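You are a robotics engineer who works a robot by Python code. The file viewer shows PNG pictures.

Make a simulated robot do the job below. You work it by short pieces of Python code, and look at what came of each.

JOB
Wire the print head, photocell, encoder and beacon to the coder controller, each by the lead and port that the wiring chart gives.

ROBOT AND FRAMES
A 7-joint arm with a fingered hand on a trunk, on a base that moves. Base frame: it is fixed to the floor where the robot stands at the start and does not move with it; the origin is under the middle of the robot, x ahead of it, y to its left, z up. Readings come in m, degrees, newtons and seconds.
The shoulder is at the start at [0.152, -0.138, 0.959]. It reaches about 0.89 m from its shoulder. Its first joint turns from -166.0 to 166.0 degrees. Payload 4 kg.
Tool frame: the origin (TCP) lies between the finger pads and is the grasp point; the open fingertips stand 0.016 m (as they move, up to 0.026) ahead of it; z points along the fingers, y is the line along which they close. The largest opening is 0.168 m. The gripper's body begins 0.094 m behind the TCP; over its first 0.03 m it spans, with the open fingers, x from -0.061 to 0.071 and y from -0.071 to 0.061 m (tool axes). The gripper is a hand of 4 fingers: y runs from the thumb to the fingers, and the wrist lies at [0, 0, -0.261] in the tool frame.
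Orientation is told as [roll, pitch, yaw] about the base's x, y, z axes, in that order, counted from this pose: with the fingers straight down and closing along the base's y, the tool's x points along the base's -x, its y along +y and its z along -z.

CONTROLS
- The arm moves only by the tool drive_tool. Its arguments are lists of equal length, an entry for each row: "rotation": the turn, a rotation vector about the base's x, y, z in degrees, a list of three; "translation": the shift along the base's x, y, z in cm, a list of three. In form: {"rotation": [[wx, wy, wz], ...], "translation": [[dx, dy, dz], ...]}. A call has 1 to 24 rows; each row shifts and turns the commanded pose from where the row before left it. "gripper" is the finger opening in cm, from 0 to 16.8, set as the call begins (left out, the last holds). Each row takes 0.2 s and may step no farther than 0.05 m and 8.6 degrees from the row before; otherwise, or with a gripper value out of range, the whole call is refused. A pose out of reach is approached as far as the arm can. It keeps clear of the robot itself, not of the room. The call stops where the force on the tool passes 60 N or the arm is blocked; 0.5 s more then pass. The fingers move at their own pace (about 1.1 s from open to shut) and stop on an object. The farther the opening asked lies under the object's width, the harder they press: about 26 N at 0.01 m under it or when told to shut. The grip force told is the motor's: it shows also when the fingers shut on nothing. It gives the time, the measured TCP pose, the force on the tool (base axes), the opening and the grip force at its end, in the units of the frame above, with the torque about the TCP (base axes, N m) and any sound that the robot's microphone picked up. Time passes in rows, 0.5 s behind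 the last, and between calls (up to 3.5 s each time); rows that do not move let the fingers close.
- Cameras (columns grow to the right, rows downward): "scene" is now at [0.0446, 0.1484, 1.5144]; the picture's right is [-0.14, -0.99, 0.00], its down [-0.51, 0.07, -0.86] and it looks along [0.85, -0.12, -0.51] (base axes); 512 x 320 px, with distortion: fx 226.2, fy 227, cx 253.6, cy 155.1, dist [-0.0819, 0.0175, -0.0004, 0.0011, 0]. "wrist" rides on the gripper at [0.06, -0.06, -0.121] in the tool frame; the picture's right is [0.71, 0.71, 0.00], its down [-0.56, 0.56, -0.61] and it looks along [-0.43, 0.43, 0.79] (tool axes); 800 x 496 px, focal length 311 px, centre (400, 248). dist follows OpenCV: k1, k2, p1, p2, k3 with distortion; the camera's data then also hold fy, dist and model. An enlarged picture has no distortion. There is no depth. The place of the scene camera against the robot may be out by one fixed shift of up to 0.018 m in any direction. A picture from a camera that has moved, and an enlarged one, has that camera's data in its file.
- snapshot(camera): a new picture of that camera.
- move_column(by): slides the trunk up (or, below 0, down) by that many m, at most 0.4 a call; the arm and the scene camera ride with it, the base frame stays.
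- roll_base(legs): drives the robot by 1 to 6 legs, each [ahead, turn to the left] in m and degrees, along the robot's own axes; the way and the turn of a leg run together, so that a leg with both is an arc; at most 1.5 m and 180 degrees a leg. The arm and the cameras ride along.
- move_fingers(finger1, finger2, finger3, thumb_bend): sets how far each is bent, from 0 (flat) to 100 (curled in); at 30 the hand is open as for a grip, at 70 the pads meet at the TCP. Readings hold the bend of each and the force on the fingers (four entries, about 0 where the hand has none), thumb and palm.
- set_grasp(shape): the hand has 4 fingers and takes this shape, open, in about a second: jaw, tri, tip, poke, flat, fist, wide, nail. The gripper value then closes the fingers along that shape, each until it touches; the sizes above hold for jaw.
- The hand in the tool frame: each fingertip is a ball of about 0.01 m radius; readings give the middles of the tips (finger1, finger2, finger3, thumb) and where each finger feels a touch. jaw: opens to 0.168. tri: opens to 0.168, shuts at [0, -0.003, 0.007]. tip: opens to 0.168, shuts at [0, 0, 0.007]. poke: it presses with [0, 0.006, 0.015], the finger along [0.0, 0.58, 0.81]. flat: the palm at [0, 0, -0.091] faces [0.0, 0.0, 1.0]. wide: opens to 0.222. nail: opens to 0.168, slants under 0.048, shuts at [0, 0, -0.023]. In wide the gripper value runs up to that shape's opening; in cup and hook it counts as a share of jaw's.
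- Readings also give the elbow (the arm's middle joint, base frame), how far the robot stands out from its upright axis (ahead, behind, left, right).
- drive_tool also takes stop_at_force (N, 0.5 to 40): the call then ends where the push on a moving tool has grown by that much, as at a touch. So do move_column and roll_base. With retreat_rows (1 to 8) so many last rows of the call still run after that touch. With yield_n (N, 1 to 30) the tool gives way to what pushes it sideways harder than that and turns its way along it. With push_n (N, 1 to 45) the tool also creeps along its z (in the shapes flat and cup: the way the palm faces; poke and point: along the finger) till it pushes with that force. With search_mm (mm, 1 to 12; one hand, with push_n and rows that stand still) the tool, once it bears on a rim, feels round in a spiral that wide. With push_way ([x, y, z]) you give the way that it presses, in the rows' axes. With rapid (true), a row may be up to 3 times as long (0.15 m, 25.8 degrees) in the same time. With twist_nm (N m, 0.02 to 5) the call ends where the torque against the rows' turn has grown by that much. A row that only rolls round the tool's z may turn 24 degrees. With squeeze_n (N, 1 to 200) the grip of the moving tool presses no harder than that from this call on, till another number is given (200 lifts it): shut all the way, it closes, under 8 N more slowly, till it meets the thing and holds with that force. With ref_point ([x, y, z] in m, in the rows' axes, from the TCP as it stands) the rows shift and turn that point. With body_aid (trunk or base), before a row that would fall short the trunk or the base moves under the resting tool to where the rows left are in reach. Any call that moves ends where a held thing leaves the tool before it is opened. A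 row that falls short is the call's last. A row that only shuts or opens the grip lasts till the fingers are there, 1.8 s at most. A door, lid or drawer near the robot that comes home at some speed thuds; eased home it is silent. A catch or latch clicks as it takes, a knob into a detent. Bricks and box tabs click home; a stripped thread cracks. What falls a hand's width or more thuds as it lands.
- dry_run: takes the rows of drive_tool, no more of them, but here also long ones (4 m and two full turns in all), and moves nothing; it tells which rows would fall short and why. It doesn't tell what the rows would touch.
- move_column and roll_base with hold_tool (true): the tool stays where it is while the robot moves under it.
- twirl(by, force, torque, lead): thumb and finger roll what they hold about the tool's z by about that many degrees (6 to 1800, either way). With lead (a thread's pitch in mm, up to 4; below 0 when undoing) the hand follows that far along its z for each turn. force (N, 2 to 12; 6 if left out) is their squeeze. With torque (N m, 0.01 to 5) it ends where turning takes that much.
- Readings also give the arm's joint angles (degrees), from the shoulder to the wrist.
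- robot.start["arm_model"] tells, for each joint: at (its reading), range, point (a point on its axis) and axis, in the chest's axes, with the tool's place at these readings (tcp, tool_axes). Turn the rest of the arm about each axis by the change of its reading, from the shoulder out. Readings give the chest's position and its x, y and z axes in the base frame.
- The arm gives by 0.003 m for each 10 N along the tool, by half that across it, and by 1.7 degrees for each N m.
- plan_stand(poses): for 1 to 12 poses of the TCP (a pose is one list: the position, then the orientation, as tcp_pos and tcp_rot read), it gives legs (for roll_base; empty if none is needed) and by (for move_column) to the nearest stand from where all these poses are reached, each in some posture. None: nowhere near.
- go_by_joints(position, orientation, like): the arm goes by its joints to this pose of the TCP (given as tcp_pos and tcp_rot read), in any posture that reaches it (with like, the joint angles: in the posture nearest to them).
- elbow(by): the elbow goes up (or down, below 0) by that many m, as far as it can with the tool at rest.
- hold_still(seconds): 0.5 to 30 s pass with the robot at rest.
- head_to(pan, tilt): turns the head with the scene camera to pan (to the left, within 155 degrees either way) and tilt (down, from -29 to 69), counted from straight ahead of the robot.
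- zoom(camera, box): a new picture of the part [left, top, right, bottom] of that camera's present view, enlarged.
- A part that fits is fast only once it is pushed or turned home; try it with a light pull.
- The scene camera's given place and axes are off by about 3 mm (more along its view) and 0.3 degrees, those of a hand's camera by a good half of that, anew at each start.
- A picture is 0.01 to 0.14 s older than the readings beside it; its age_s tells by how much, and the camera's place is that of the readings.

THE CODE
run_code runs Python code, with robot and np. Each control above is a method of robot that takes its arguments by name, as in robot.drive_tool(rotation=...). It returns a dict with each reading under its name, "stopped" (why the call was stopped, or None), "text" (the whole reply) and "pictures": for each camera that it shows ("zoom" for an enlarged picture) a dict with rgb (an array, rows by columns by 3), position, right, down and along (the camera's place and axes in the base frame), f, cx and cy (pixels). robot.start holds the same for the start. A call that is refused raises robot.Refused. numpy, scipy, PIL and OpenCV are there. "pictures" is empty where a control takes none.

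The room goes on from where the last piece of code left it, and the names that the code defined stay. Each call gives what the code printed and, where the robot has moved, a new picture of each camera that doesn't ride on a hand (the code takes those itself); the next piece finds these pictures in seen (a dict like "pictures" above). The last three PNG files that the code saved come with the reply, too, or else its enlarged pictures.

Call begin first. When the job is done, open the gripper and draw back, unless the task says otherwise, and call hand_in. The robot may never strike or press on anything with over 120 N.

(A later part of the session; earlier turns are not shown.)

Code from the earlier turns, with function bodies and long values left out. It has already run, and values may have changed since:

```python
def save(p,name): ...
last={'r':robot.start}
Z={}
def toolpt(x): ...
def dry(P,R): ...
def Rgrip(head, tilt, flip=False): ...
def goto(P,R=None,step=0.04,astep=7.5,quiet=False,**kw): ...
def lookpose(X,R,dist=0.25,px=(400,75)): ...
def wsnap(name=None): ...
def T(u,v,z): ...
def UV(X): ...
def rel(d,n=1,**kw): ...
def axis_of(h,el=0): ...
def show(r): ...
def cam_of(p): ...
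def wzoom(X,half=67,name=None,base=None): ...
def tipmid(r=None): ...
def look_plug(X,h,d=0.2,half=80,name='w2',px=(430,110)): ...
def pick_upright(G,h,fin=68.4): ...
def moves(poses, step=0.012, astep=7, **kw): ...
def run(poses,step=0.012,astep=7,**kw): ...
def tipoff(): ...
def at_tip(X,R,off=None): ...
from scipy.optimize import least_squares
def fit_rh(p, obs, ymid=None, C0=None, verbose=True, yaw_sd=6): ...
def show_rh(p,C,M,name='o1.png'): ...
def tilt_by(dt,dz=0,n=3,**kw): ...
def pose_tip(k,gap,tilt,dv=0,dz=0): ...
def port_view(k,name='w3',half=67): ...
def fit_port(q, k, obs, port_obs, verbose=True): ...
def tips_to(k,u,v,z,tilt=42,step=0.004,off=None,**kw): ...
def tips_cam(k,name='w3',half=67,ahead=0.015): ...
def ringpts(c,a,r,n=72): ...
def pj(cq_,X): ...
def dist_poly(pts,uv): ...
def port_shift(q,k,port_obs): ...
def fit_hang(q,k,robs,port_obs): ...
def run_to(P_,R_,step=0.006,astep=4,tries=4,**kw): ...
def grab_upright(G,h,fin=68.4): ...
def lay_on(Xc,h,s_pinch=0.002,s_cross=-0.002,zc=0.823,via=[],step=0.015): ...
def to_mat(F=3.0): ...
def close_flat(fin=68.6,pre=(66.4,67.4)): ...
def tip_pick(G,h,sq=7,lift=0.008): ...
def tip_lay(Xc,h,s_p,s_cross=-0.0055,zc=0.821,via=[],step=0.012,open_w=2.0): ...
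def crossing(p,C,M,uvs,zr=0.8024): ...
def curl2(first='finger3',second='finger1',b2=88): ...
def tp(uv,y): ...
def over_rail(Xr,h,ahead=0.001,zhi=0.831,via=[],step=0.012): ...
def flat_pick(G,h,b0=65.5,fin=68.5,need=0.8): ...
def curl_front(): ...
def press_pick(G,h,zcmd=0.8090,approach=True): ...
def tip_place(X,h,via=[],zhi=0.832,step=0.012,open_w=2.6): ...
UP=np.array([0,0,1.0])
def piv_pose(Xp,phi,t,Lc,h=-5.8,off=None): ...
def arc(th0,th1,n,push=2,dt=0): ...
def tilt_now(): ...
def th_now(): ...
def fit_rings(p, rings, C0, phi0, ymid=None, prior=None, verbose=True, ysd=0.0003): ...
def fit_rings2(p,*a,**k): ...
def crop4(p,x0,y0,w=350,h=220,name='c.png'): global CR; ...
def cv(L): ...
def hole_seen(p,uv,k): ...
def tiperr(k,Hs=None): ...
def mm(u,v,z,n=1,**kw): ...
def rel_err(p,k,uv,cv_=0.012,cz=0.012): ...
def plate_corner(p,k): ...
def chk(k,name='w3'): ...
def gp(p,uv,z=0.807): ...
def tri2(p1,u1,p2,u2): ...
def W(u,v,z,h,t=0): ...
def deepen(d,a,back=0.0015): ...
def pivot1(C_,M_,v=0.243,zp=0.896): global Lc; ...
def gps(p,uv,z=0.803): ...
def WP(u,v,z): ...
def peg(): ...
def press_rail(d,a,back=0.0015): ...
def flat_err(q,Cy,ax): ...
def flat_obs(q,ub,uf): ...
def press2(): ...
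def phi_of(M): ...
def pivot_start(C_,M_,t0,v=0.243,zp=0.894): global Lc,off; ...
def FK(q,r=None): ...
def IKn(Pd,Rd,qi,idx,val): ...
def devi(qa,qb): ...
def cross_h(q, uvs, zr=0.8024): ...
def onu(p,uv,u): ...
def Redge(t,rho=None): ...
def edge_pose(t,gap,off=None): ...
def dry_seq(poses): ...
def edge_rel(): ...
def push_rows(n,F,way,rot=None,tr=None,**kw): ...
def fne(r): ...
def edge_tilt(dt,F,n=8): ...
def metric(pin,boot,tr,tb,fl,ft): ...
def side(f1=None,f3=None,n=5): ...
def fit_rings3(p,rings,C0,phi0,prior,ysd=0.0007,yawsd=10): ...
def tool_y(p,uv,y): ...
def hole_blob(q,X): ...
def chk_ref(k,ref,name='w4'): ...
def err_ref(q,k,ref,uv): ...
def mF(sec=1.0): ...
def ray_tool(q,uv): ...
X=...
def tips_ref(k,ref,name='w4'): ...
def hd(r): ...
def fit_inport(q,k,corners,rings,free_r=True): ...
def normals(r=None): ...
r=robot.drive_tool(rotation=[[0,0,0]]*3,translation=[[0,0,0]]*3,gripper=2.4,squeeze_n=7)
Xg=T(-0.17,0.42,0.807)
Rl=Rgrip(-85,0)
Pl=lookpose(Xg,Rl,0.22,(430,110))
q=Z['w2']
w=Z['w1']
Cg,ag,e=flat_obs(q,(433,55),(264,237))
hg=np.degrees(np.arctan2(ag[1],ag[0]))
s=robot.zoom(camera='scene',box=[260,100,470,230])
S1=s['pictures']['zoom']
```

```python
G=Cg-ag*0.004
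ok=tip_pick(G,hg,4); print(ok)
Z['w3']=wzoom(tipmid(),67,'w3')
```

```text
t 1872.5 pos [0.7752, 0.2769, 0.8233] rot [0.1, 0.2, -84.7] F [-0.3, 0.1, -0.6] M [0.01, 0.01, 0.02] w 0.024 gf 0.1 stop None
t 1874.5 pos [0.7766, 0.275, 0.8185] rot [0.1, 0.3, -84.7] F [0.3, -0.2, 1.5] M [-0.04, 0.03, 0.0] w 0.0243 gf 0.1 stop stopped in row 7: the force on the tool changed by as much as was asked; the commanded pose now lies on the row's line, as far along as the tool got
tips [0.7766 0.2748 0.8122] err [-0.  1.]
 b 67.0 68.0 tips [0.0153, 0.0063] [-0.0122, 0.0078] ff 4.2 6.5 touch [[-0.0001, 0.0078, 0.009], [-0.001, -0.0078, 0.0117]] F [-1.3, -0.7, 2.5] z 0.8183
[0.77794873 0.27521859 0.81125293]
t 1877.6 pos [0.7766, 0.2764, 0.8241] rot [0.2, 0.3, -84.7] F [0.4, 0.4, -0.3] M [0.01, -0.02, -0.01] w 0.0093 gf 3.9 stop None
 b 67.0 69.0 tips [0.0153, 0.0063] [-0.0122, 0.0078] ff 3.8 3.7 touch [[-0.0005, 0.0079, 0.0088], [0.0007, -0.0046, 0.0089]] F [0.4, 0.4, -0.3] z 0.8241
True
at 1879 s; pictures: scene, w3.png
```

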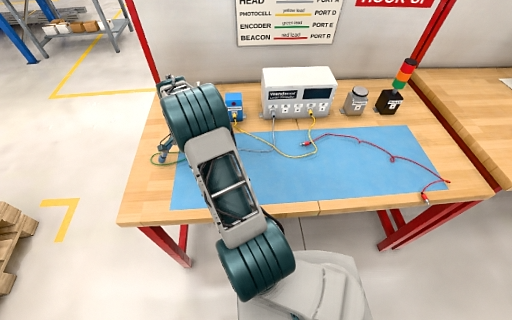

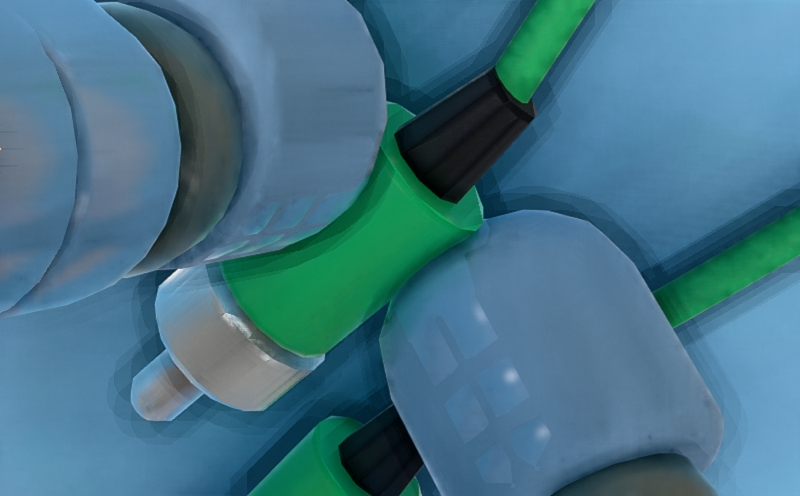

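```python
off=tipoff()
path=[W(-0.20,0.41,0.824,-95),W(-0.27,0.37,0.824,-115),W(-0.32,0.28,0.824,-105),W(-0.325,0.10,0.824,-96),W(-0.32,-0.10,0.824,-96),W(-0.30,-0.30,0.824,-90)]
dry_seq(path)
```

```text
every row is in reach
fingertips at the last pose, as now bent (base frame): [[0.584, -0.323, 0.831], [0.6, -0.43, 0.825], [0.585, -0.537, 0.832], [0.573, -0.43, 0.824]]
at 1882 s; pictures: scene
```

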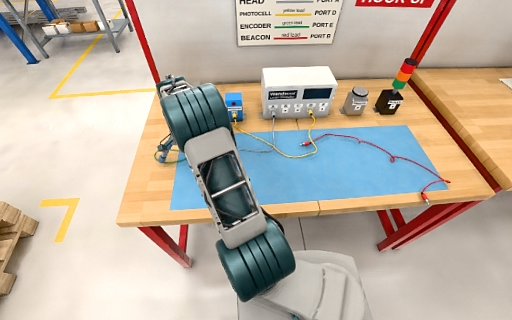

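```python
r=run(path[:4],step=0.025,astep=8); show(r)
if r['finger forces'][1]>1.5:
    r=run(path[4:],step=0.028,astep=8); show(r)
    r=rel([0,0,-0.010],3); show(r)
print(UV(tipmid()))
wsnap('w1'); Z['w3']=wzoom(tipmid(),67,'w3')
```

```text
b 67.0 69.0 tips [0.0153, 0.0063] [-0.0122, 0.0078] ff 3.6 3.6 touch [[-0.0003, 0.0072, 0.0091], [0.0, -0.005, 0.0088]] F [0.4, 0.5, -0.8] z 0.8307
 b 68.0 69.0 tips [0.0153, 0.0063] [-0.0122, 0.0078] ff 3.4 3.5 touch [[0.0, 0.0084, 0.009], [0.0004, -0.0046, 0.0083]] F [-0.1, 0.2, -0.2] z 0.831
t 1891.7 pos [0.5841, -0.4293, 0.8203] rot [-0.1, 0.1, -89.7] F [-0.3, 0.3, -0.2] M [0.0, 0.0, 0.03] w 0.0086 gf 4.3 stop None
 b 68.0 69.0 tips [0.0153, 0.0063] [-0.0122, 0.0078] ff 3.4 3.5 touch [[0.0, 0.008, 0.0083], [-0.0001, -0.0042, 0.0088]] F [-0.3, 0.3, -0.2] z 0.8203
[-0.30059666 -0.3006138   0.8132474 ]
at 1892 s; pictures: scene, w1.png, w3.png
```

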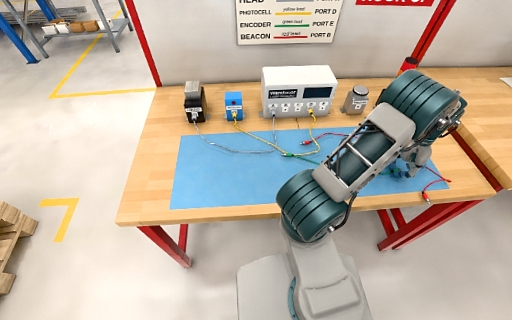

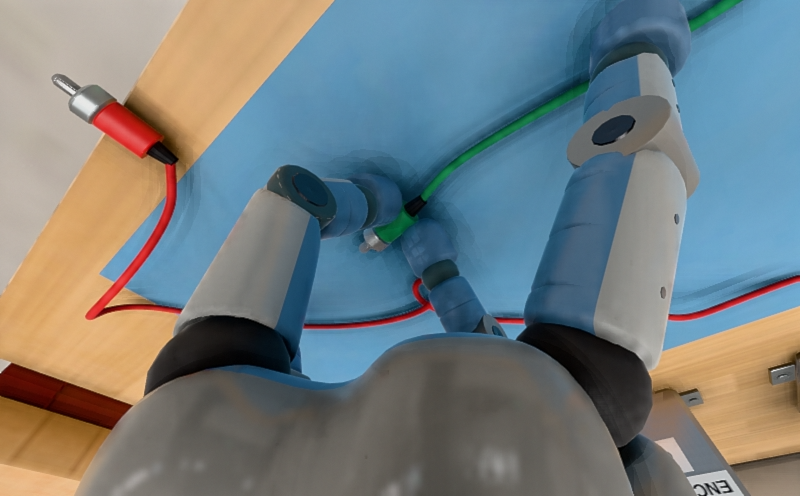

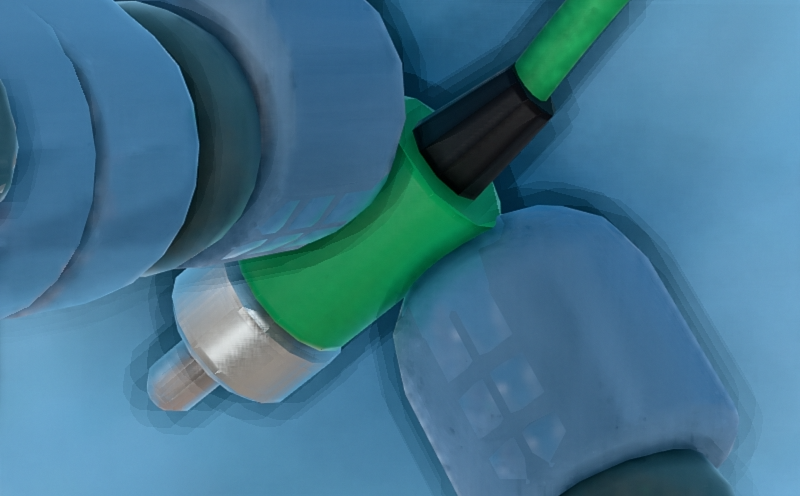

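```python
s=robot.zoom(camera='scene',box=[250,120,350,182]); S1=s['pictures']['zoom']; S1['scene']=True; save(S1,'s1.png')
```

```text
at 1892 s; pictures: s1.png
```

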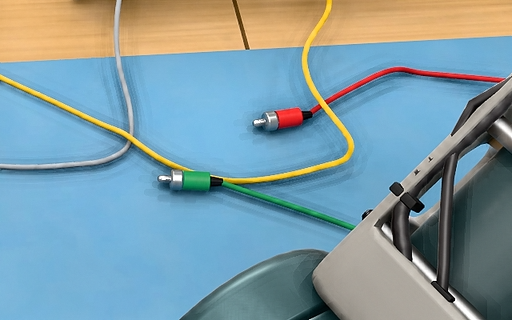

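```python
r=rel([0,0,-0.003],3,stop_at_force=1.5)
r=robot.drive_tool(rotation=[[0,0,0]]*2,translation=[[0,0,0]]*2,gripper=2.4); last['r']=r; hd(r)
r=rel([0,0,0.05],3)
r=robot.move_fingers(finger2=58,thumb_bend=58); last['r']=r
side(f1=100,f3=5)
r=robot.move_fingers(finger2=65,thumb_bend=64); last['r']=r; print(r['bend'],r['fingertips'])
X=T(-0.30,-0.303,0.807)
wsnap('w1'); Z['w2']=wzoom(X,67,'w2')
```

```text
t 1892.6 pos [0.5842, -0.4288, 0.8185] rot [-0.1, 0.0, -89.8] F [0.2, 0.8, 0.6] M [-0.01, -0.01, 0.0] w 0.0086 gf 4.1 stop None
t 1895.4 pos [0.5862, -0.4295, 0.8711] rot [-0.2, 0.0, -89.9] F [0.5, 0.1, -0.2] M [-0.02, 0.01, -0.02] w 0.0238 gf 0.0 stop None
Traceback (most recent call last):
  File "code429", line 6, in <module>
    side(f1=100,f3=5)
    ~~~~^^^^^^^^^^^^^
  File "code367", line 13, in side
    print(r['bend'],r['fingertips'],r['finger forces'],r['touch']); return r
                                                       ~^^^^^^^^^
KeyError: 'touch'
at 1903 s; pictures: scene
```

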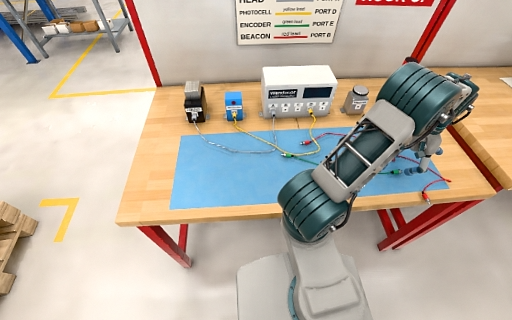

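```python
def side(f1=None,f3=None,n=5):
    kw={}
    if f1 is not None: kw['finger1']=f1
    if f3 is not None: kw['finger3']=f3
    for i in range(n):
        r=robot.move_fingers(**kw); last['r']=r; hd(r)
        b=r['bend']
        if (f1 is None or abs(b[0]-f1)<=1) and (f3 is None or abs(b[2]-f3)<=1): break
    print(r['bend'],r['fingertips'],r['finger forces'],r.get('touch')); return r
def mf(**kw):
    r=robot.move_fingers(**kw); last['r']=r; hd(r); print(r['bend'],r['fingertips'][1],r['fingertips'][3],r['finger forces'],r.get('touch'),'F',r['force']); return r
r=mf(finger2=65,thumb_bend=64); print(r['fingertips'])
X=T(-0.30,-0.303,0.807)
wsnap('w1'); Z['w2']=wzoom(X,67,'w2')
```

```text
[47.0, 58.0, 0.0, 62.0] [-0.0002, 0.0326, 0.0092] [-0.0003, -0.0273, 0.008] [0.0, 0.0, 0.1, 0.0, 0.0, 0.0] None F [-0.1, 0.5, -0.5]
[[0.056, -0.0001, 0.0138], [-0.0002, 0.0326, 0.0092], [-0.1295, 0.0002, -0.0188], [-0.0003, -0.0273, 0.008]]
at 1904 s; pictures: scene, w1.png, w2.png
```

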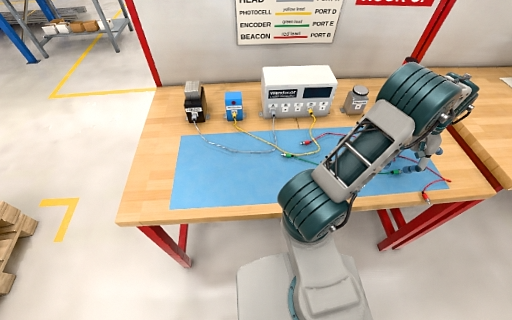

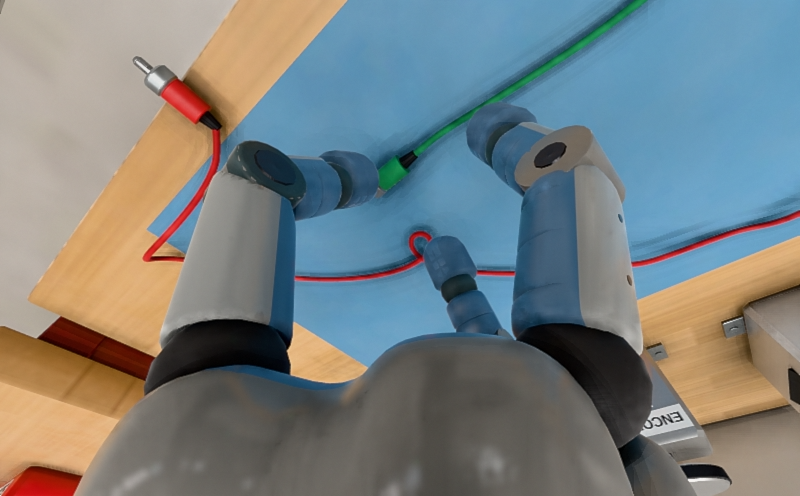

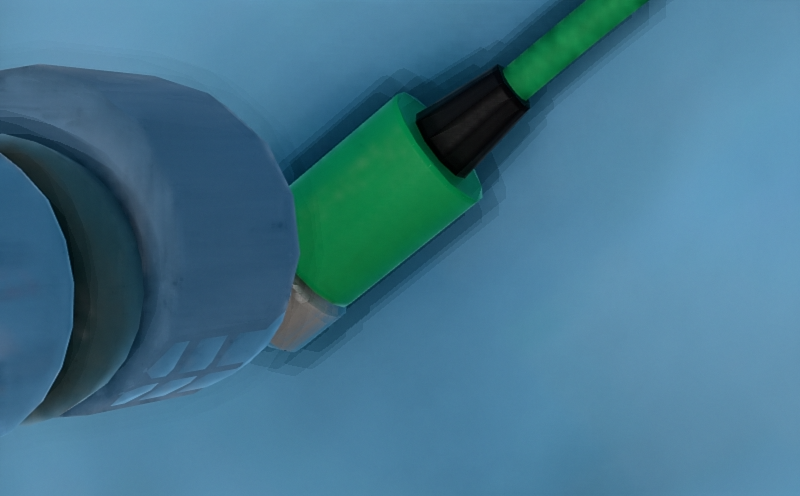

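```python
def sq(n,rows=1):
    r=robot.drive_tool(rotation=[[0,0,0]]*rows,translation=[[0,0,0]]*rows,squeeze_n=n); last['r']=r; hd(r); return r
r=mf(finger2=58,thumb_bend=58,finger1=47)
sq(200)
side(f1=100,f3=5)
r=mf(finger2=65,thumb_bend=64)
wsnap('w1'); Z['w2']=wzoom(X,67,'w2')
```

```text
[47.0, 57.0, 0.0, 60.0] [0.0001, 0.035, 0.0085] [-0.0002, -0.0315, 0.007] [0.0, 0.1, 0.0, 0.0, 0.1, 0.0] None F [0.3, -0.2, -0.9]
[100.0, 57.0, 4.0, 58.0] [[-0.024, 0.0003, -0.0522], [0.0006, 0.0372, 0.0065], [-0.1244, 0.0004, -0.0134], [0.0002, -0.0358, 0.0067]] [0.0, 0.0, 0.1, 0.0, 0.0, 0.0] None
[100.0, 64.0, 4.0, 64.0] [0.0001, 0.0212, 0.0067] [-0.0003, -0.0219, 0.007] [0.0, 0.1, 0.0, 0.1, 0.0, 0.0] None F [0.7, -0.2, -0.1]
at 1911 s; pictures: scene, w1.png, w2.png
```

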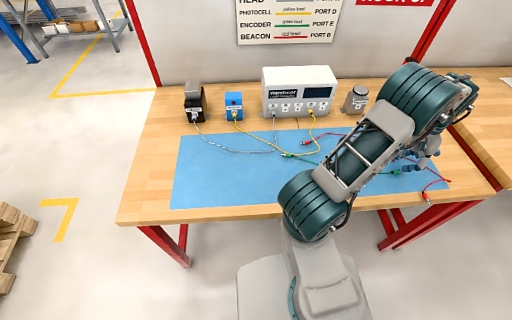

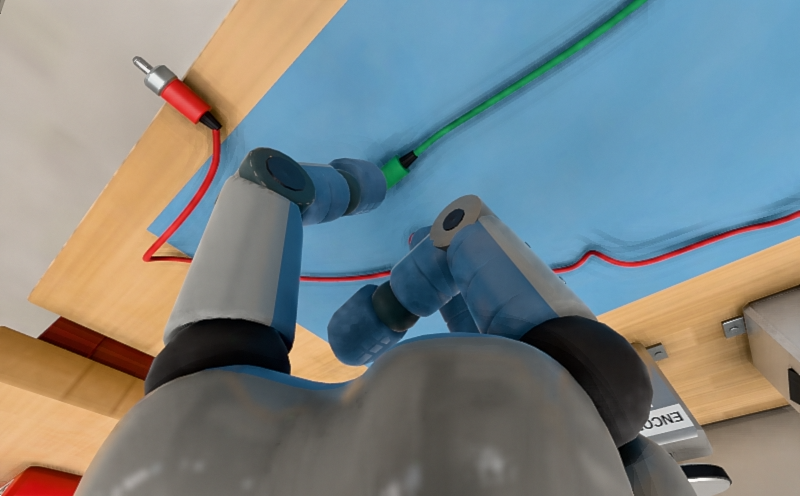

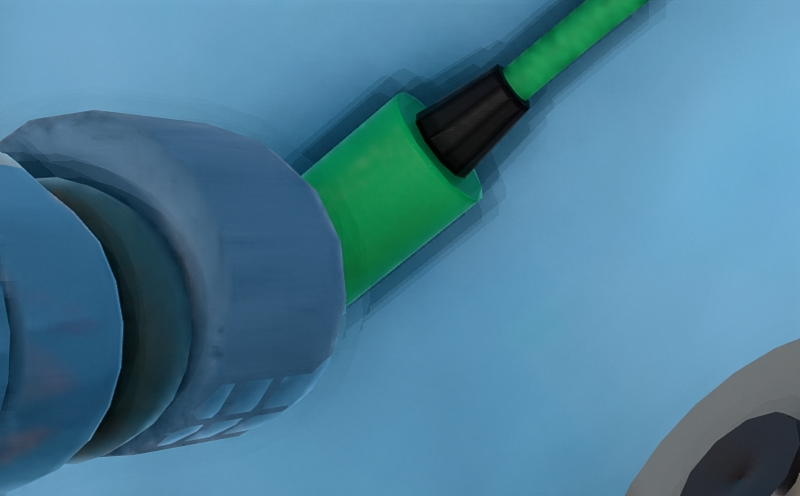

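```python
q=Z['w2']
Cg,ag,e=flat_obs(q,(513,85),(310,251)); hg=np.degrees(np.arctan2(ag[1],ag[0])); print(UV(Cg))
off=tipoff(); G=Cg-ag*0.0055
def GP(z,t=43,G_=None,h=None):
    G_=G if G_ is None else G_; R=Rgrip(hg if h is None else h,t); return (at_tip([G_[0],G_[1],z],R,off),R)
path=[GP(0.86,20),GP(0.85,43),GP(0.826,43)]
dry_seq(path)
```

```text
L 28.7 head -93.8
tips at s -3.6 lat 2.9 z 0.8623
[-0.30337474 -0.30331548  0.807     ]
every row is in reach
fingertips at the last pose, as now bent (base frame): [[0.582, -0.403, 0.883], [0.602, -0.427, 0.824], [0.575, -0.503, 0.923], [0.559, -0.424, 0.823]]
at 1911 s; pictures: scene
```

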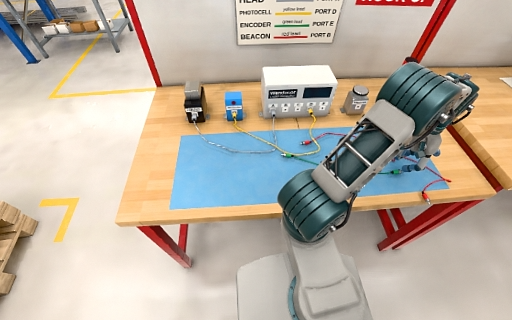

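```python
r=run(path,step=0.012,astep=6); last['r']=r=robot.hold_still(seconds=0.5); print(r['joint angles'],r['tcp_rot'],r['force'],r['finger forces'],tipmid())
wsnap('w1'); Z['w3']=wzoom(Cg,67,'w3')
s=robot.zoom(camera='scene',box=[340,130,460,205]); S1=s['pictures']['zoom']; S1['scene']=True; save(S1,'s1.png')
```

```text
[-40.4, 88.4, 37.4, 107.8, 26.3, -0.1, -57.3] [0.2, -42.7, -93.7] [0.4, -0.2, -0.5] [0.0, 0.1, 0.1, 0.1, 0.0, 0.0] [ 0.57971047 -0.42513289  0.82281856]
at 1914 s; pictures: scene, w1.png, w3.png, s1.png
```

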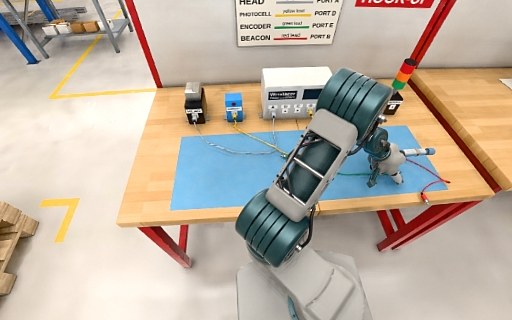

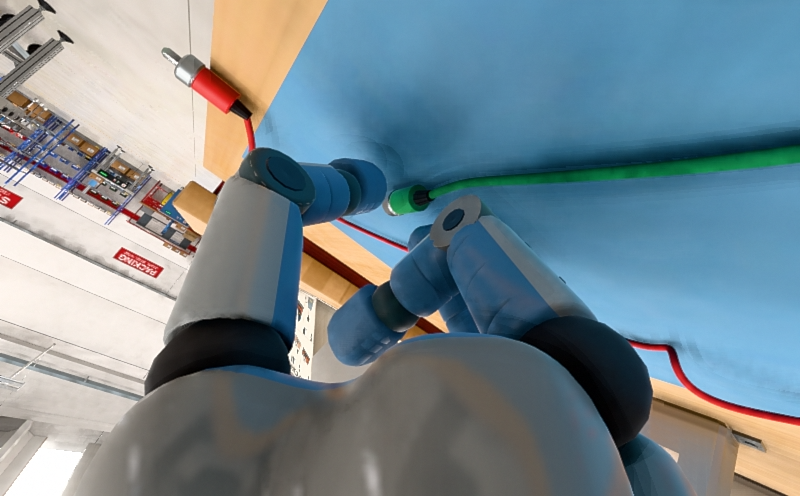

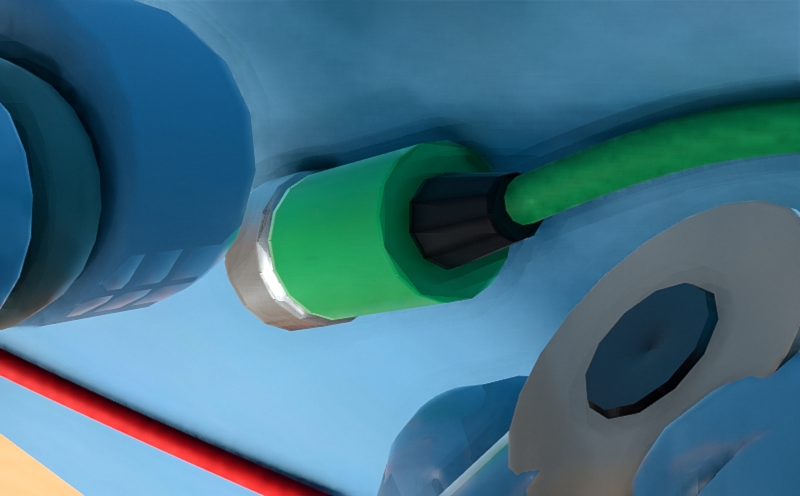

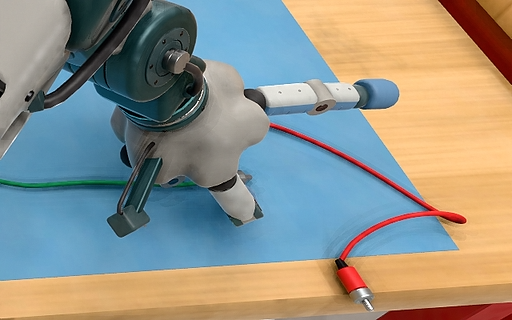

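```python
q=Z['w3']; print(flat_err(q,Cg,ag))
C2,a2,e2=flat_obs(q,(516,205),(335,247)); print(C2-Cg)
P,R=q['tcp']
rear=[(448,141),(418,145),(393,171),(380,208),(385,252),(410,287),(442,302),(472,297),(497,272),(478,155)]
front=[(312,172),(287,187),(272,215),(270,250),(283,285),(305,310),(333,320)]
bb=[(440,174),(420,184),(410,210),(412,238),(426,260),(447,268)]
C_,M_=fit_rings3(q,[(-0.010,0.007,rear),(0.010,0.0068,front),(-0.010,0.004,bb)],R.T@(Cg-P),43,-0.0055,ysd=0.005)
print('world C',(P+R@C_).round(4),Cg.round(4), 'head',np.degrees(np.arctan2(*(R@M_[:,0])[[1,0]])))
```

```text
tips at s -6.8 lat -2.9 z 0.8242
[-0.00246926  0.006947    0.01718559]
L 29.7 head -92.6
tips at s -10.1 lat -4.7 z 0.8242
[ 0.00174394 -0.00333884  0.        ]
rms 1.1 [ 0.7  4.   0.  -1.4] C [0.0048 0.0028 0.0243] pitch 43.4 yaw 0.2 pinch s -8.3 off 16.0 pin [-0.0148  0.0029  0.0429]
world C [ 0.5832 -0.433   0.8081] [ 0.5826 -0.4316  0.807 ] head -93.40773886632452
at 1914 s; pictures: none, as the robot has not moved
```

```python
Cg=np.array([0.5832,-0.4325,0.807]); lat=np.cross(UP,ag)
r=rel(ag*0.0025+lat*0.0035+UP*(-0.006),3)
r=rel([0,0,-0.010],8,stop_at_force=2.5,squeeze_n=5); print(r['finger forces'],r.get('touch'),tipmid(),r['joint angles'])
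Z['w3']=q=wzoom(Cg,67,'w3'); flat_err(q,Cg,ag)
```

```text
t 1915.0 pos [0.5857, -0.4235, 0.8219] rot [0.2, -42.7, -93.7] F [-0.1, 0.1, 0.0] M [0.0, 0.01, -0.01] w 0.0528 gf 0.1 stop None
t 1917.0 pos [0.5836, -0.4244, 0.8172] rot [0.2, -42.7, -93.7] F [-0.2, 0.3, 0.4] M [-0.01, 0.02, 0.02] w 0.0519 gf 0.0 stop stopped in row 7: the force on the tool changed by as much as was asked; the commanded pose now lies on the row's line, as far along as the tool got
[0.0, 0.5, 0.0, 0.1, 0.0, 0.0] [None, [0.0065, 0.0207, 0.0184], None, None] [ 0.58283607 -0.42881151  0.81259702] [-39.6, 87.5, 39.5, 107.0, 26.4, -1.2, -56.7]
tips at s -4.4 lat -0.3 z 0.8116
at 1917 s; pictures: scene, w3.png
```

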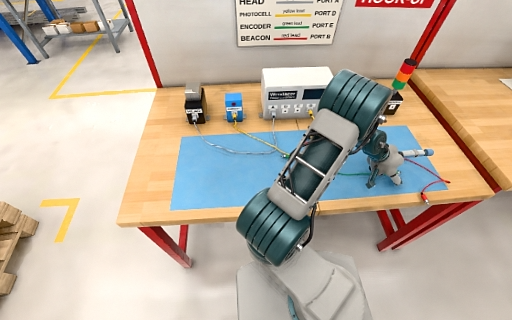

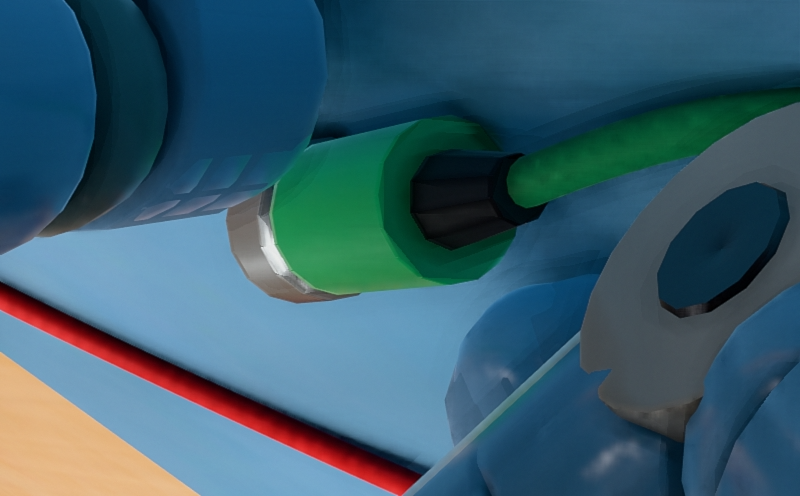

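```python
r=rel(-ag*0.0015+UP*(-0.0006),2); print(r['finger forces'],r.get('touch'))
r=mf(finger2=70.5,thumb_bend=70.5)
if min(r['finger forces'][1],r['finger forces'][4])<1.5 or r['fingertips'][1][1]-r['fingertips'][3][1]>0.032: r=mf(finger2=70.5,thumb_bend=70.5)
print(tipmid())
Z['w3']=q=wzoom(Cg,67,'w3')
```

```text
t 1917.7 pos [0.5836, -0.4224, 0.8163] rot [0.0, -42.8, -93.7] F [-0.4, 0.0, 2.3] M [-0.04, 0.05, 0.02] w 0.0528 gf 1.2 stop None
[0.0, 0.0, 0.0, 0.0, 2.0, 0.0] [None, None, None, [0.0066, -0.0218, 0.0183]]
[100.0, 66.0, 0.0, 67.0] [0.0001, 0.0192, 0.0068] [0.0003, -0.0164, 0.0054] [0.0, 2.5, 0.1, 0.0, 0.3, 0.1] [None, [0.0059, 0.0195, 0.0173], None, [0.0044, -0.0153, 0.0172]] F [0.8, -0.7, 3.0]
[100.0, 65.0, 0.0, 70.0] [0.0001, 0.0192, 0.0068] [0.0002, -0.0096, 0.007] [0.0, 4.3, 0.0, 0.0, 3.0, 0.0] [None, [0.0038, 0.0161, 0.015], None, [0.0036, -0.0054, 0.013]] F [-0.8, 0.9, 4.5]
[ 0.58830167 -0.42649317  0.81225565]
at 1921 s; pictures: scene, w3.png
```

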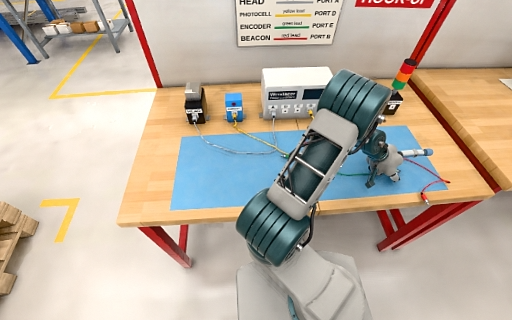

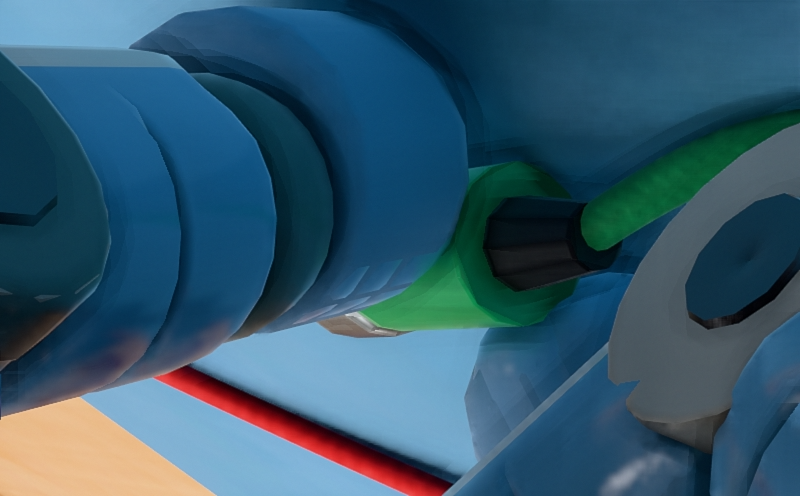

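```python
r=rel([0,0,0.008],4); show(r); print(r['bend'])
r=robot.hold_still(seconds=1); last['r']=r; show(r); normals()
Z['w3']=q=wzoom(tipmid(),67,'w3')
```

```text
t 1921.6 pos [0.5837, -0.4223, 0.8237] rot [0.2, -42.8, -93.9] F [-0.6, 0.0, 0.4] M [-0.02, 0.03, 0.0] w 0.0482 gf 0.0 stop None
 b 66.0 71.0 tips [0.0174, 0.0073] [-0.0075, 0.0064] ff 0.1 0.1 touch [] F [-0.6, 0.0, 0.4] z 0.8237
[100.0, 66.0, 0.0, 71.0]
 b 66.0 71.0 tips [0.0163, 0.0071] [-0.0061, 0.0049] ff 0.1 0.1 touch [] F [0.8, -0.5, 0.1] z 0.8234
at 1923 s; pictures: scene, w3.png
```

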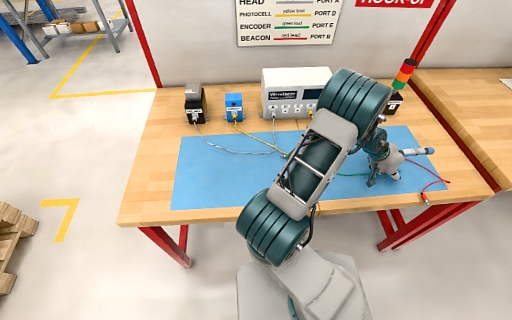

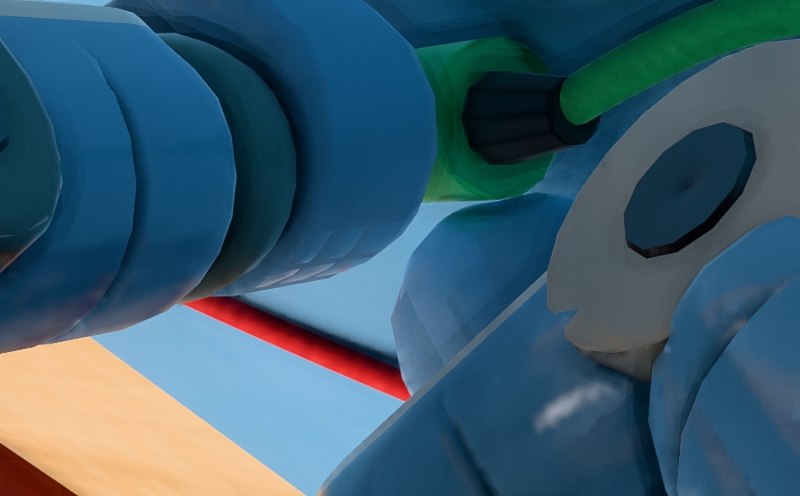

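```python
sq(20); r=mf(finger2=64.5,thumb_bend=64.5)
r=rel([0,0,0.003],1)
Z['w3']=q=wzoom(Cg,67,'w3')
```

```text
[100.0, 64.0, 7.0, 64.0] [0.0001, 0.0216, 0.0058] [-0.0001, -0.0218, 0.0077] [0.0, 0.0, 0.1, 0.1, 0.0, 0.1] None F [0.1, 0.6, 0.0]
t 1924.6 pos [0.5835, -0.4208, 0.8278] rot [0.2, -42.8, -93.9] F [0.7, 0.2, 0.4] M [-0.02, -0.01, -0.02] w 0.0525 gf 0.1 stop None
at 1925 s; pictures: scene, w3.png
```

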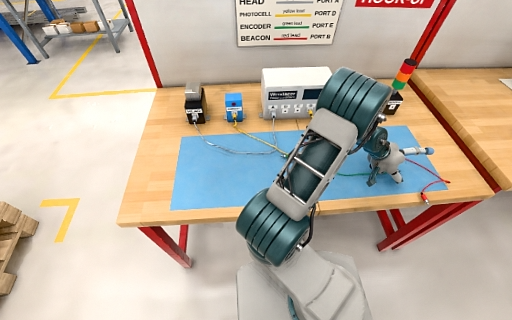

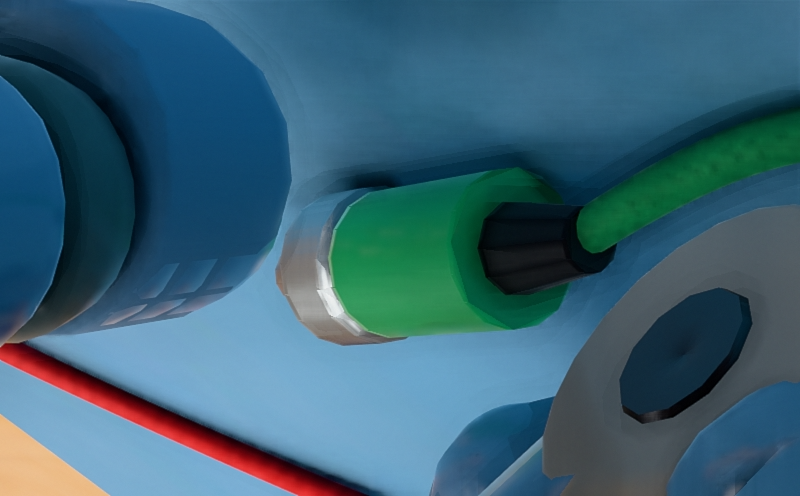

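```python
def fit_mat(q,rings,C0,h0,zsd=0.0008):
    c=cam_of(q); tt=np.linspace(0,2*np.pi,73)
    def res(x):
        C=x[:3]*1e-3; a=axis_of(x[3],x[4]); b=np.cross(UP,a); b/=np.linalg.norm(b); cc=np.cross(a,b); out=[]
        for s,rad,uvs in rings:
            uv=pj(c,C+a*s+rad*(np.outer(np.cos(tt),b)+np.outer(np.sin(tt),cc)))
            for g in uvs:
                g=np.array(g,float); A,B=uv[:-1],uv[1:]; t=np.clip(((g-A)*(B-A)).sum(1)/((B-A)**2).sum(1),0,1)
                out.append(np.linalg.norm(A+(B-A)*t[:,None]-g,axis=1).min()/2)
        return np.r_[out,(C[2]-0.8075)/zsd,(x[4]-1.5)/1.0]
    o=least_squares(res,np.r_[np.array(C0)*1e3,h0,1]); C=o.x[:3]*1e-3; a=axis_of(o.x[3])
    print('rms %.1f'%(2*np.sqrt(np.mean(o.fun**2))),C.round(4),'head %.1f el %.1f'%(o.x[3],o.x[4])); flat_err(q,C,a); return C,o.x[3]
def RG(rear,front,bb=[],be=[]): return [(-0.010,0.007,rear),(0.010,0.0068,front),(-0.010,0.004,bb),(-0.020,0.0029,be)]
q=Z['w3']
Cg,hg=fit_mat(q,RG([(517,167),(487,171),(463,197),(451,237),(456,280),(480,313),(512,329),(541,323),(545,180)],[(372,190),(347,207),(331,238),(329,275),(342,308),(365,331)],[(507,202),(487,214),(479,246),(485,277),(505,294)]),Cg,hg); ag=axis_of(hg)
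```

```text
rms 1.5 [ 0.5894 -0.432   0.8068] head -96.3 el -0.4
tips at s -6.4 lat -5.8 z 0.8227
at 1925 s; pictures: none, as the robot has not moved
```

```python
lat=np.cross(UP,ag); off=tipoff(); G=Cg-ag*0.006
r=run([GP(0.816)],step=0.005,astep=3); last['r']=r=robot.hold_still(seconds=0.5)
tm=tipmid(); print(((tm-G)@ag*1e3).round(1),((tm-G)@lat*1e3).round(1),tm[2])
r=rel([0,0,-0.006],12,stop_at_force=1.5,squeeze_n=10); print(r['finger forces'],r.get('touch'),tipmid())
r=robot.hold_still(seconds=0.5); last['r']=r; print(r['mean force'],r['finger forces'])
Z['w3']=q=wzoom(Cg,67,'w3'); flat_err(q,Cg,ag)
```

```text
1.1 0.5 0.8169631372996722
t 1928.5 pos [0.593, -0.4225, 0.8169] rot [0.1, -43.0, -96.5] F [1.0, 0.0, 1.5] M [-0.03, 0.05, 0.03] w 0.0527 gf 0.4 stop stopped in row 10: the force on the tool changed by as much as was asked; the commanded pose now lies on the row's line, as far along as the tool got
[0.1, 0.1, 0.0, 0.1, 1.4, 0.0] [None, None, None, [0.0064, -0.0227, 0.0177]] [ 0.59239121 -0.42706402  0.81196324]
[0.71, -0.09, 0.53] [0.0, 0.0, 0.0, 0.1, 1.1, 0.0]
tips at s -5.9 lat 2.2 z 0.8128
at 1929 s; pictures: scene, w3.png
```

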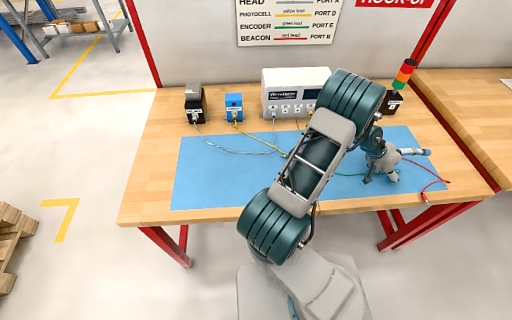

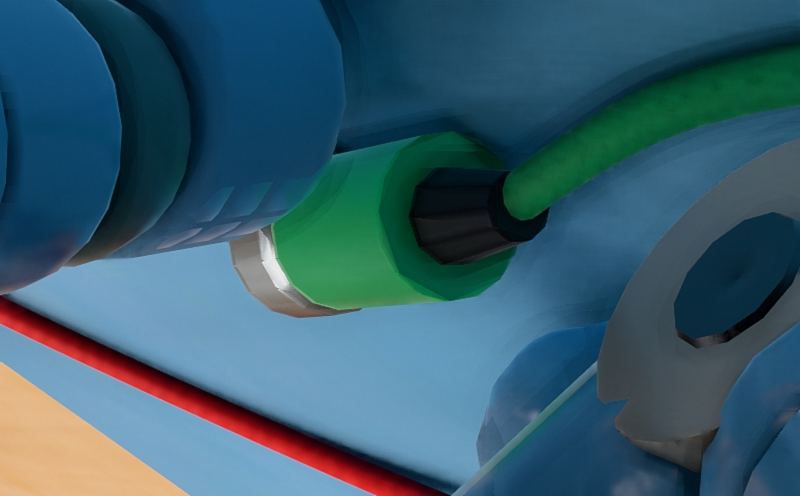

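```python
r=rel(-lat*0.001+UP*(-0.0004),1)
r=mf(finger2=71,thumb_bend=71); normals()
r=robot.hold_still(seconds=0.5); last['r']=r; show(r); normals()
Z['w3']=q=wzoom(Cg,67,'w3')
```

```text
t 1929.7 pos [0.5913, -0.422, 0.8176] rot [0.2, -43.0, -96.5] F [-0.4, 0.3, 1.6] M [0.01, 0.01, -0.02] w 0.0526 gf 0.6 stop None
[100.0, 65.0, 10.0, 67.0] [-0.0006, 0.0195, 0.0067] [0.0, -0.0185, 0.008] [0.1, 0.0, 0.1, 0.1, 2.8, 0.0] [None, None, None, [0.0064, -0.0191, 0.0192]] F [-0.9, 0.3, 2.2]
 f 3 contact from tip centre uvz [ -0.7  -3.  -12.5]
 b 65.0 67.0 tips [0.0195, 0.0067] [-0.0185, 0.008] ff 0.0 2.8 touch [[0.0059, -0.0195, 0.0195]] F [-0.7, -0.5, 2.8] z 0.8181
 f 3 contact from tip centre uvz [ -1.1  -3.5 -12.4]
at 1931 s; pictures: scene, w3.png
```

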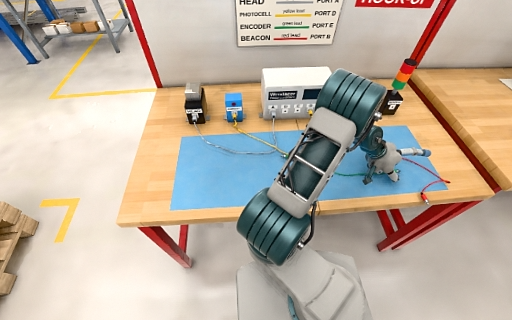

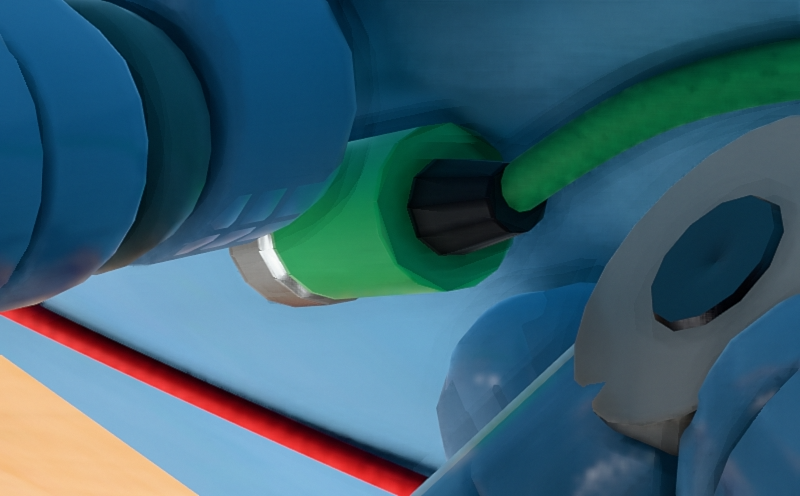

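```python
r=rel(UP*0.0006,1); print(r['finger forces'],r['fingertips'][1],r['fingertips'][3])
for i in range(3):
    r=mf(finger2=71,thumb_bend=71); normals()
    if r['fingertips'][1][1]-r['fingertips'][3][1]<0.030 and min(r['finger forces'][1],r['finger forces'][4])>2: break
Z['w3']=q=wzoom(Cg,67,'w3')
```

```text
t 1931.5 pos [0.5909, -0.4222, 0.8181] rot [-0.1, -43.1, -96.4] F [-0.9, 0.5, 2.4] M [-0.03, 0.1, 0.01] w 0.0525 gf 1.7 stop None
[0.0, 0.0, 0.0, 0.1, 2.9, 0.0] [-0.0006, 0.0195, 0.0067] [0.0, -0.0185, 0.008]
[100.0, 65.0, 12.0, 70.0] [0.0003, 0.0183, 0.009] [0.0002, -0.0075, 0.0074] [0.0, 7.6, 0.0, 0.0, 5.3, 0.0] [None, [0.0034, 0.0128, 0.0141], None, [0.0008, -0.0015, 0.009]] F [-1.4, 1.3, 5.5]
 f 1 contact from tip centre uvz [-5.5 -1.2 -5.9]
 f 3 contact from tip centre uvz [ 6.  -0.7 -1.6]
at 1933 s; pictures: scene, w3.png
```

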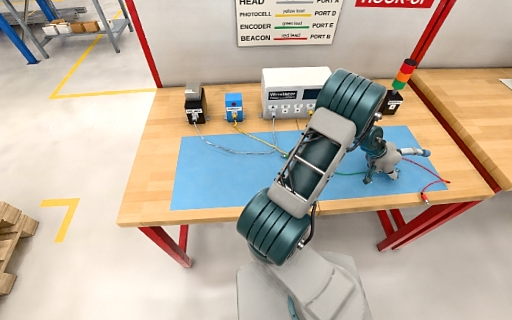

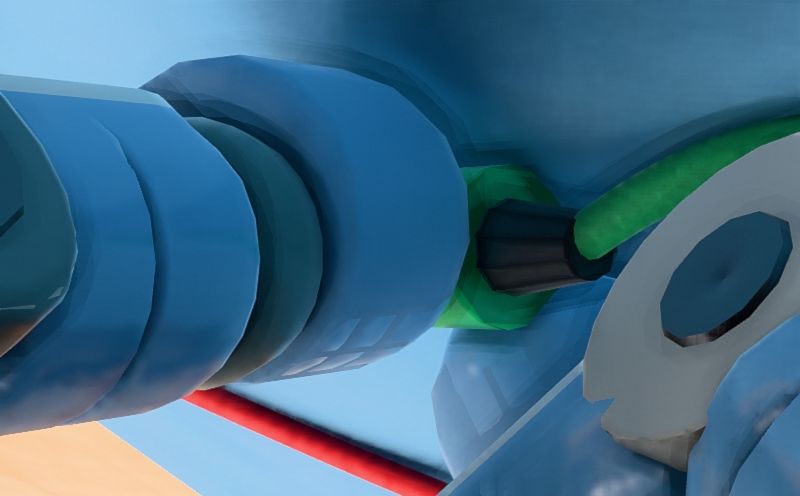

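```python
r=rel([0,0,0.008],4); show(r); normals()
r=robot.hold_still(seconds=1); last['r']=r; show(r); normals()
Z['w3']=q=wzoom(tipmid(),67,'w3')
```

```text
t 1934.9 pos [0.5909, -0.4226, 0.8248] rot [0.1, -42.9, -96.5] F [0.5, 0.5, 1.5] M [-0.02, 0.02, 0.0] w 0.0488 gf 0.1 stop stopped in row 4: the held thing left the tool; the commanded pose is now the measured one
 b 68.0 70.0 tips [0.013, 0.0097] [-0.0085, 0.0067] ff 0.1 0.3 touch [] F [0.5, 0.5, 1.5] z 0.8248
 b 68.0 70.0 tips [0.013, 0.0097] [-0.0085, 0.0067] ff 0.1 0.2 touch [] F [-0.2, 0.2, -0.9] z 0.8248
at 1936 s; pictures: scene, w3.png
```

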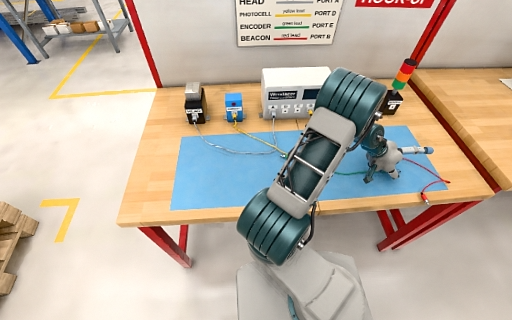

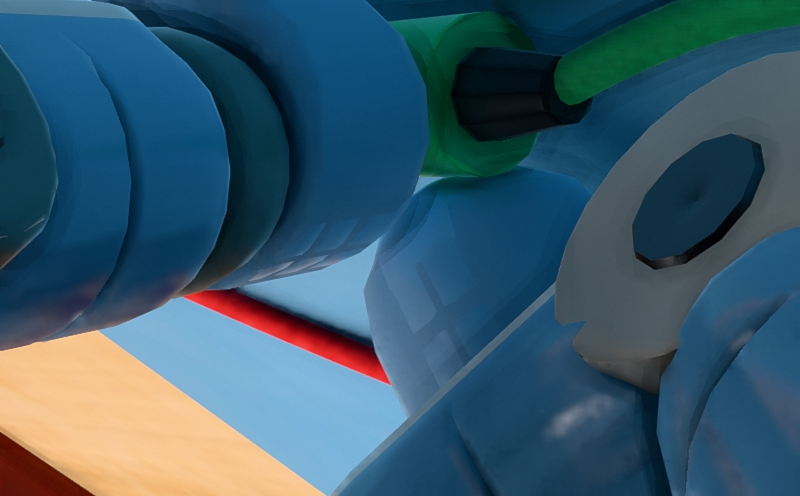

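```python
sq(20); r=mf(finger2=65,thumb_bend=65)
r=rel([0,0,0.002],1)
Z['w3']=q=wzoom(Cg,67,'w3')
```

```text
[100.0, 65.0, 6.0, 65.0] [-0.001, 0.0209, 0.0076] [-0.0002, -0.0184, 0.0064] [0.0, 0.0, 0.1, 0.1, 0.0, 0.1] None F [-0.2, 0.1, -1.1]
t 1937.9 pos [0.5901, -0.4239, 0.8282] rot [0.1, -42.9, -96.5] F [0.1, 0.0, 0.6] M [-0.02, 0.01, -0.05] w 0.0516 gf 0.0 stop None
at 1938 s; pictures: scene, w3.png
```

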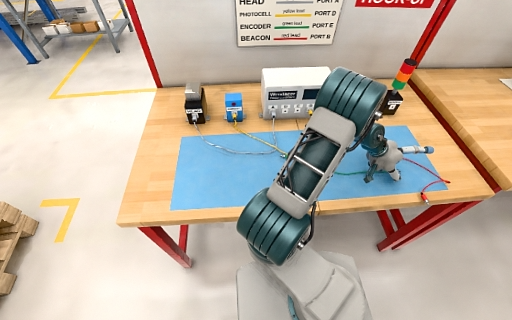

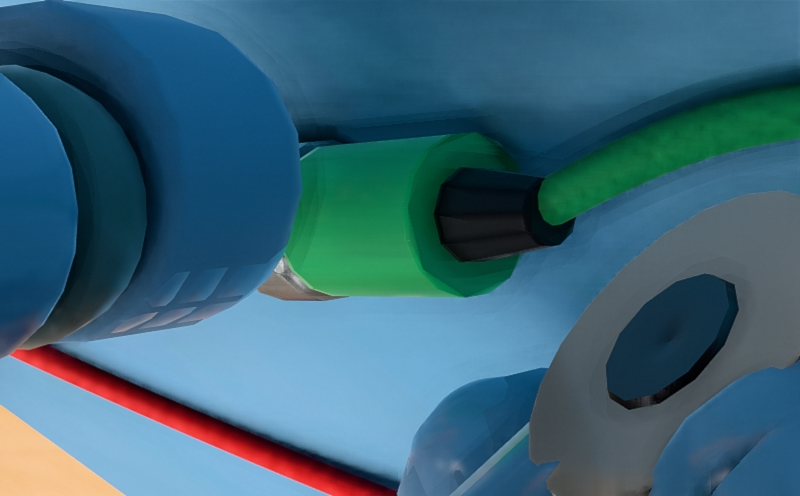

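```python
Cg,hg=fit_mat(q,RG([(476,132),(446,135),(421,160),(408,199),(411,243),(434,278),(466,297),(497,292),(519,265),(503,146)],[(318,148),(300,162),(287,258),(300,280),(322,293)],[(465,168),(444,180),(435,212),(441,243),(460,261)]),Cg,hg); ag=axis_of(hg)
lat=np.cross(UP,ag); off=np.array([0,0,0.007]); G=Cg-ag*0.006
r=run([GP(0.8165)],step=0.005,astep=3); last['r']=r=robot.hold_still(seconds=0.5)
tm=toolpt(off); print(((tm-G)@ag*1e3).round(1),((tm-G)@lat*1e3).round(1),tm[2],r['finger forces'])
Z['w3']=q=wzoom(Cg,67,'w3'); flat_err(q,Cg,ag)
```

```text
rms 1.8 [ 0.5901 -0.4323  0.8064] head -102.8 el -0.6
tips at s -6.0 lat -0.7 z 0.8216
-3.6 0.1 0.8156805942651749 [0.1, 0.0, 0.0, 0.1, 0.0, 0.0]
tips at s -8.5 lat 1.8 z 0.8152
at 1940 s; pictures: scene, w3.png
```

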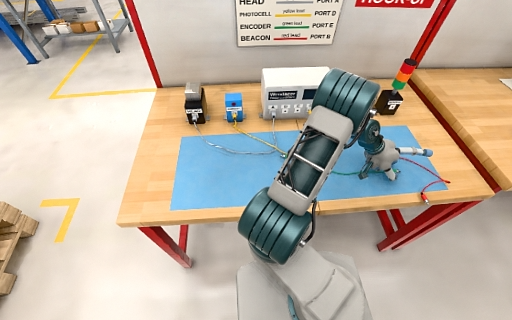

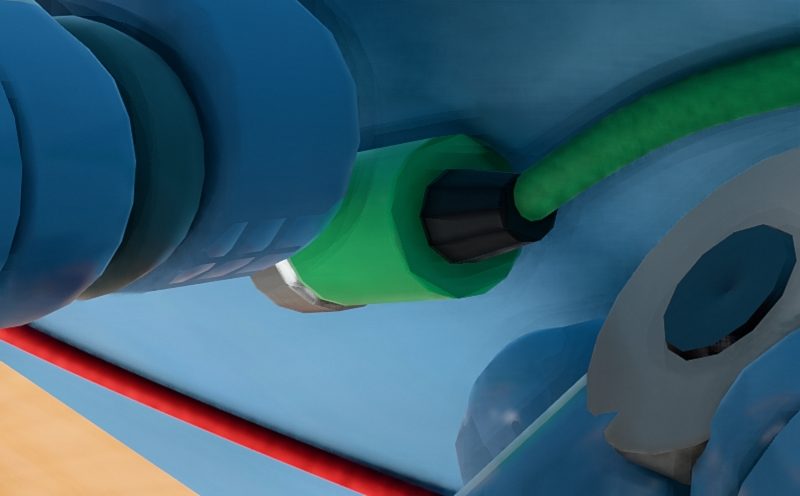

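```python
r=rel(ag*0.0035-UP*0.001,2)
r=mf(finger2=67.7,thumb_bend=67.7)
r=push_rows(5,3,-UP); show(r); print(r.get('mean force'),tipmid()); normals()
Z['w3']=q=wzoom(Cg,67,'w3'); flat_err(q,Cg,ag)
```

```text
t 1940.2 pos [0.5921, -0.4234, 0.8205] rot [0.2, -42.9, -102.7] F [0.3, 0.8, -0.1] M [-0.01, 0.0, -0.01] w 0.0516 gf 0.1 stop None
[100.0, 67.0, 6.0, 67.0] [-0.0006, 0.0163, 0.0069] [0.0002, -0.0159, 0.0059] [0.0, 0.0, 0.1, 0.0, 0.0, 0.1] None F [0.2, -0.8, -0.2]
 b 67.0 67.0 tips [0.0163, 0.0069] [-0.016, 0.0061] ff 1.6 2.9 touch [[0.0057, 0.0157, 0.0178], [0.0052, -0.0151, 0.0166]] F [1.3, 0.2, 5.7] z 0.8168
[0.23, 0.04, 1.92] [ 0.59163949 -0.42701341  0.81210358]
 f 1 contact from tip centre uvz [ -1.   -2.8 -12.3]
 f 3 contact from tip centre uvz [  0.4  -3.9 -10.9]
tips at s -6.2 lat 0.1 z 0.8127
at 1943 s; pictures: scene, w3.png
```

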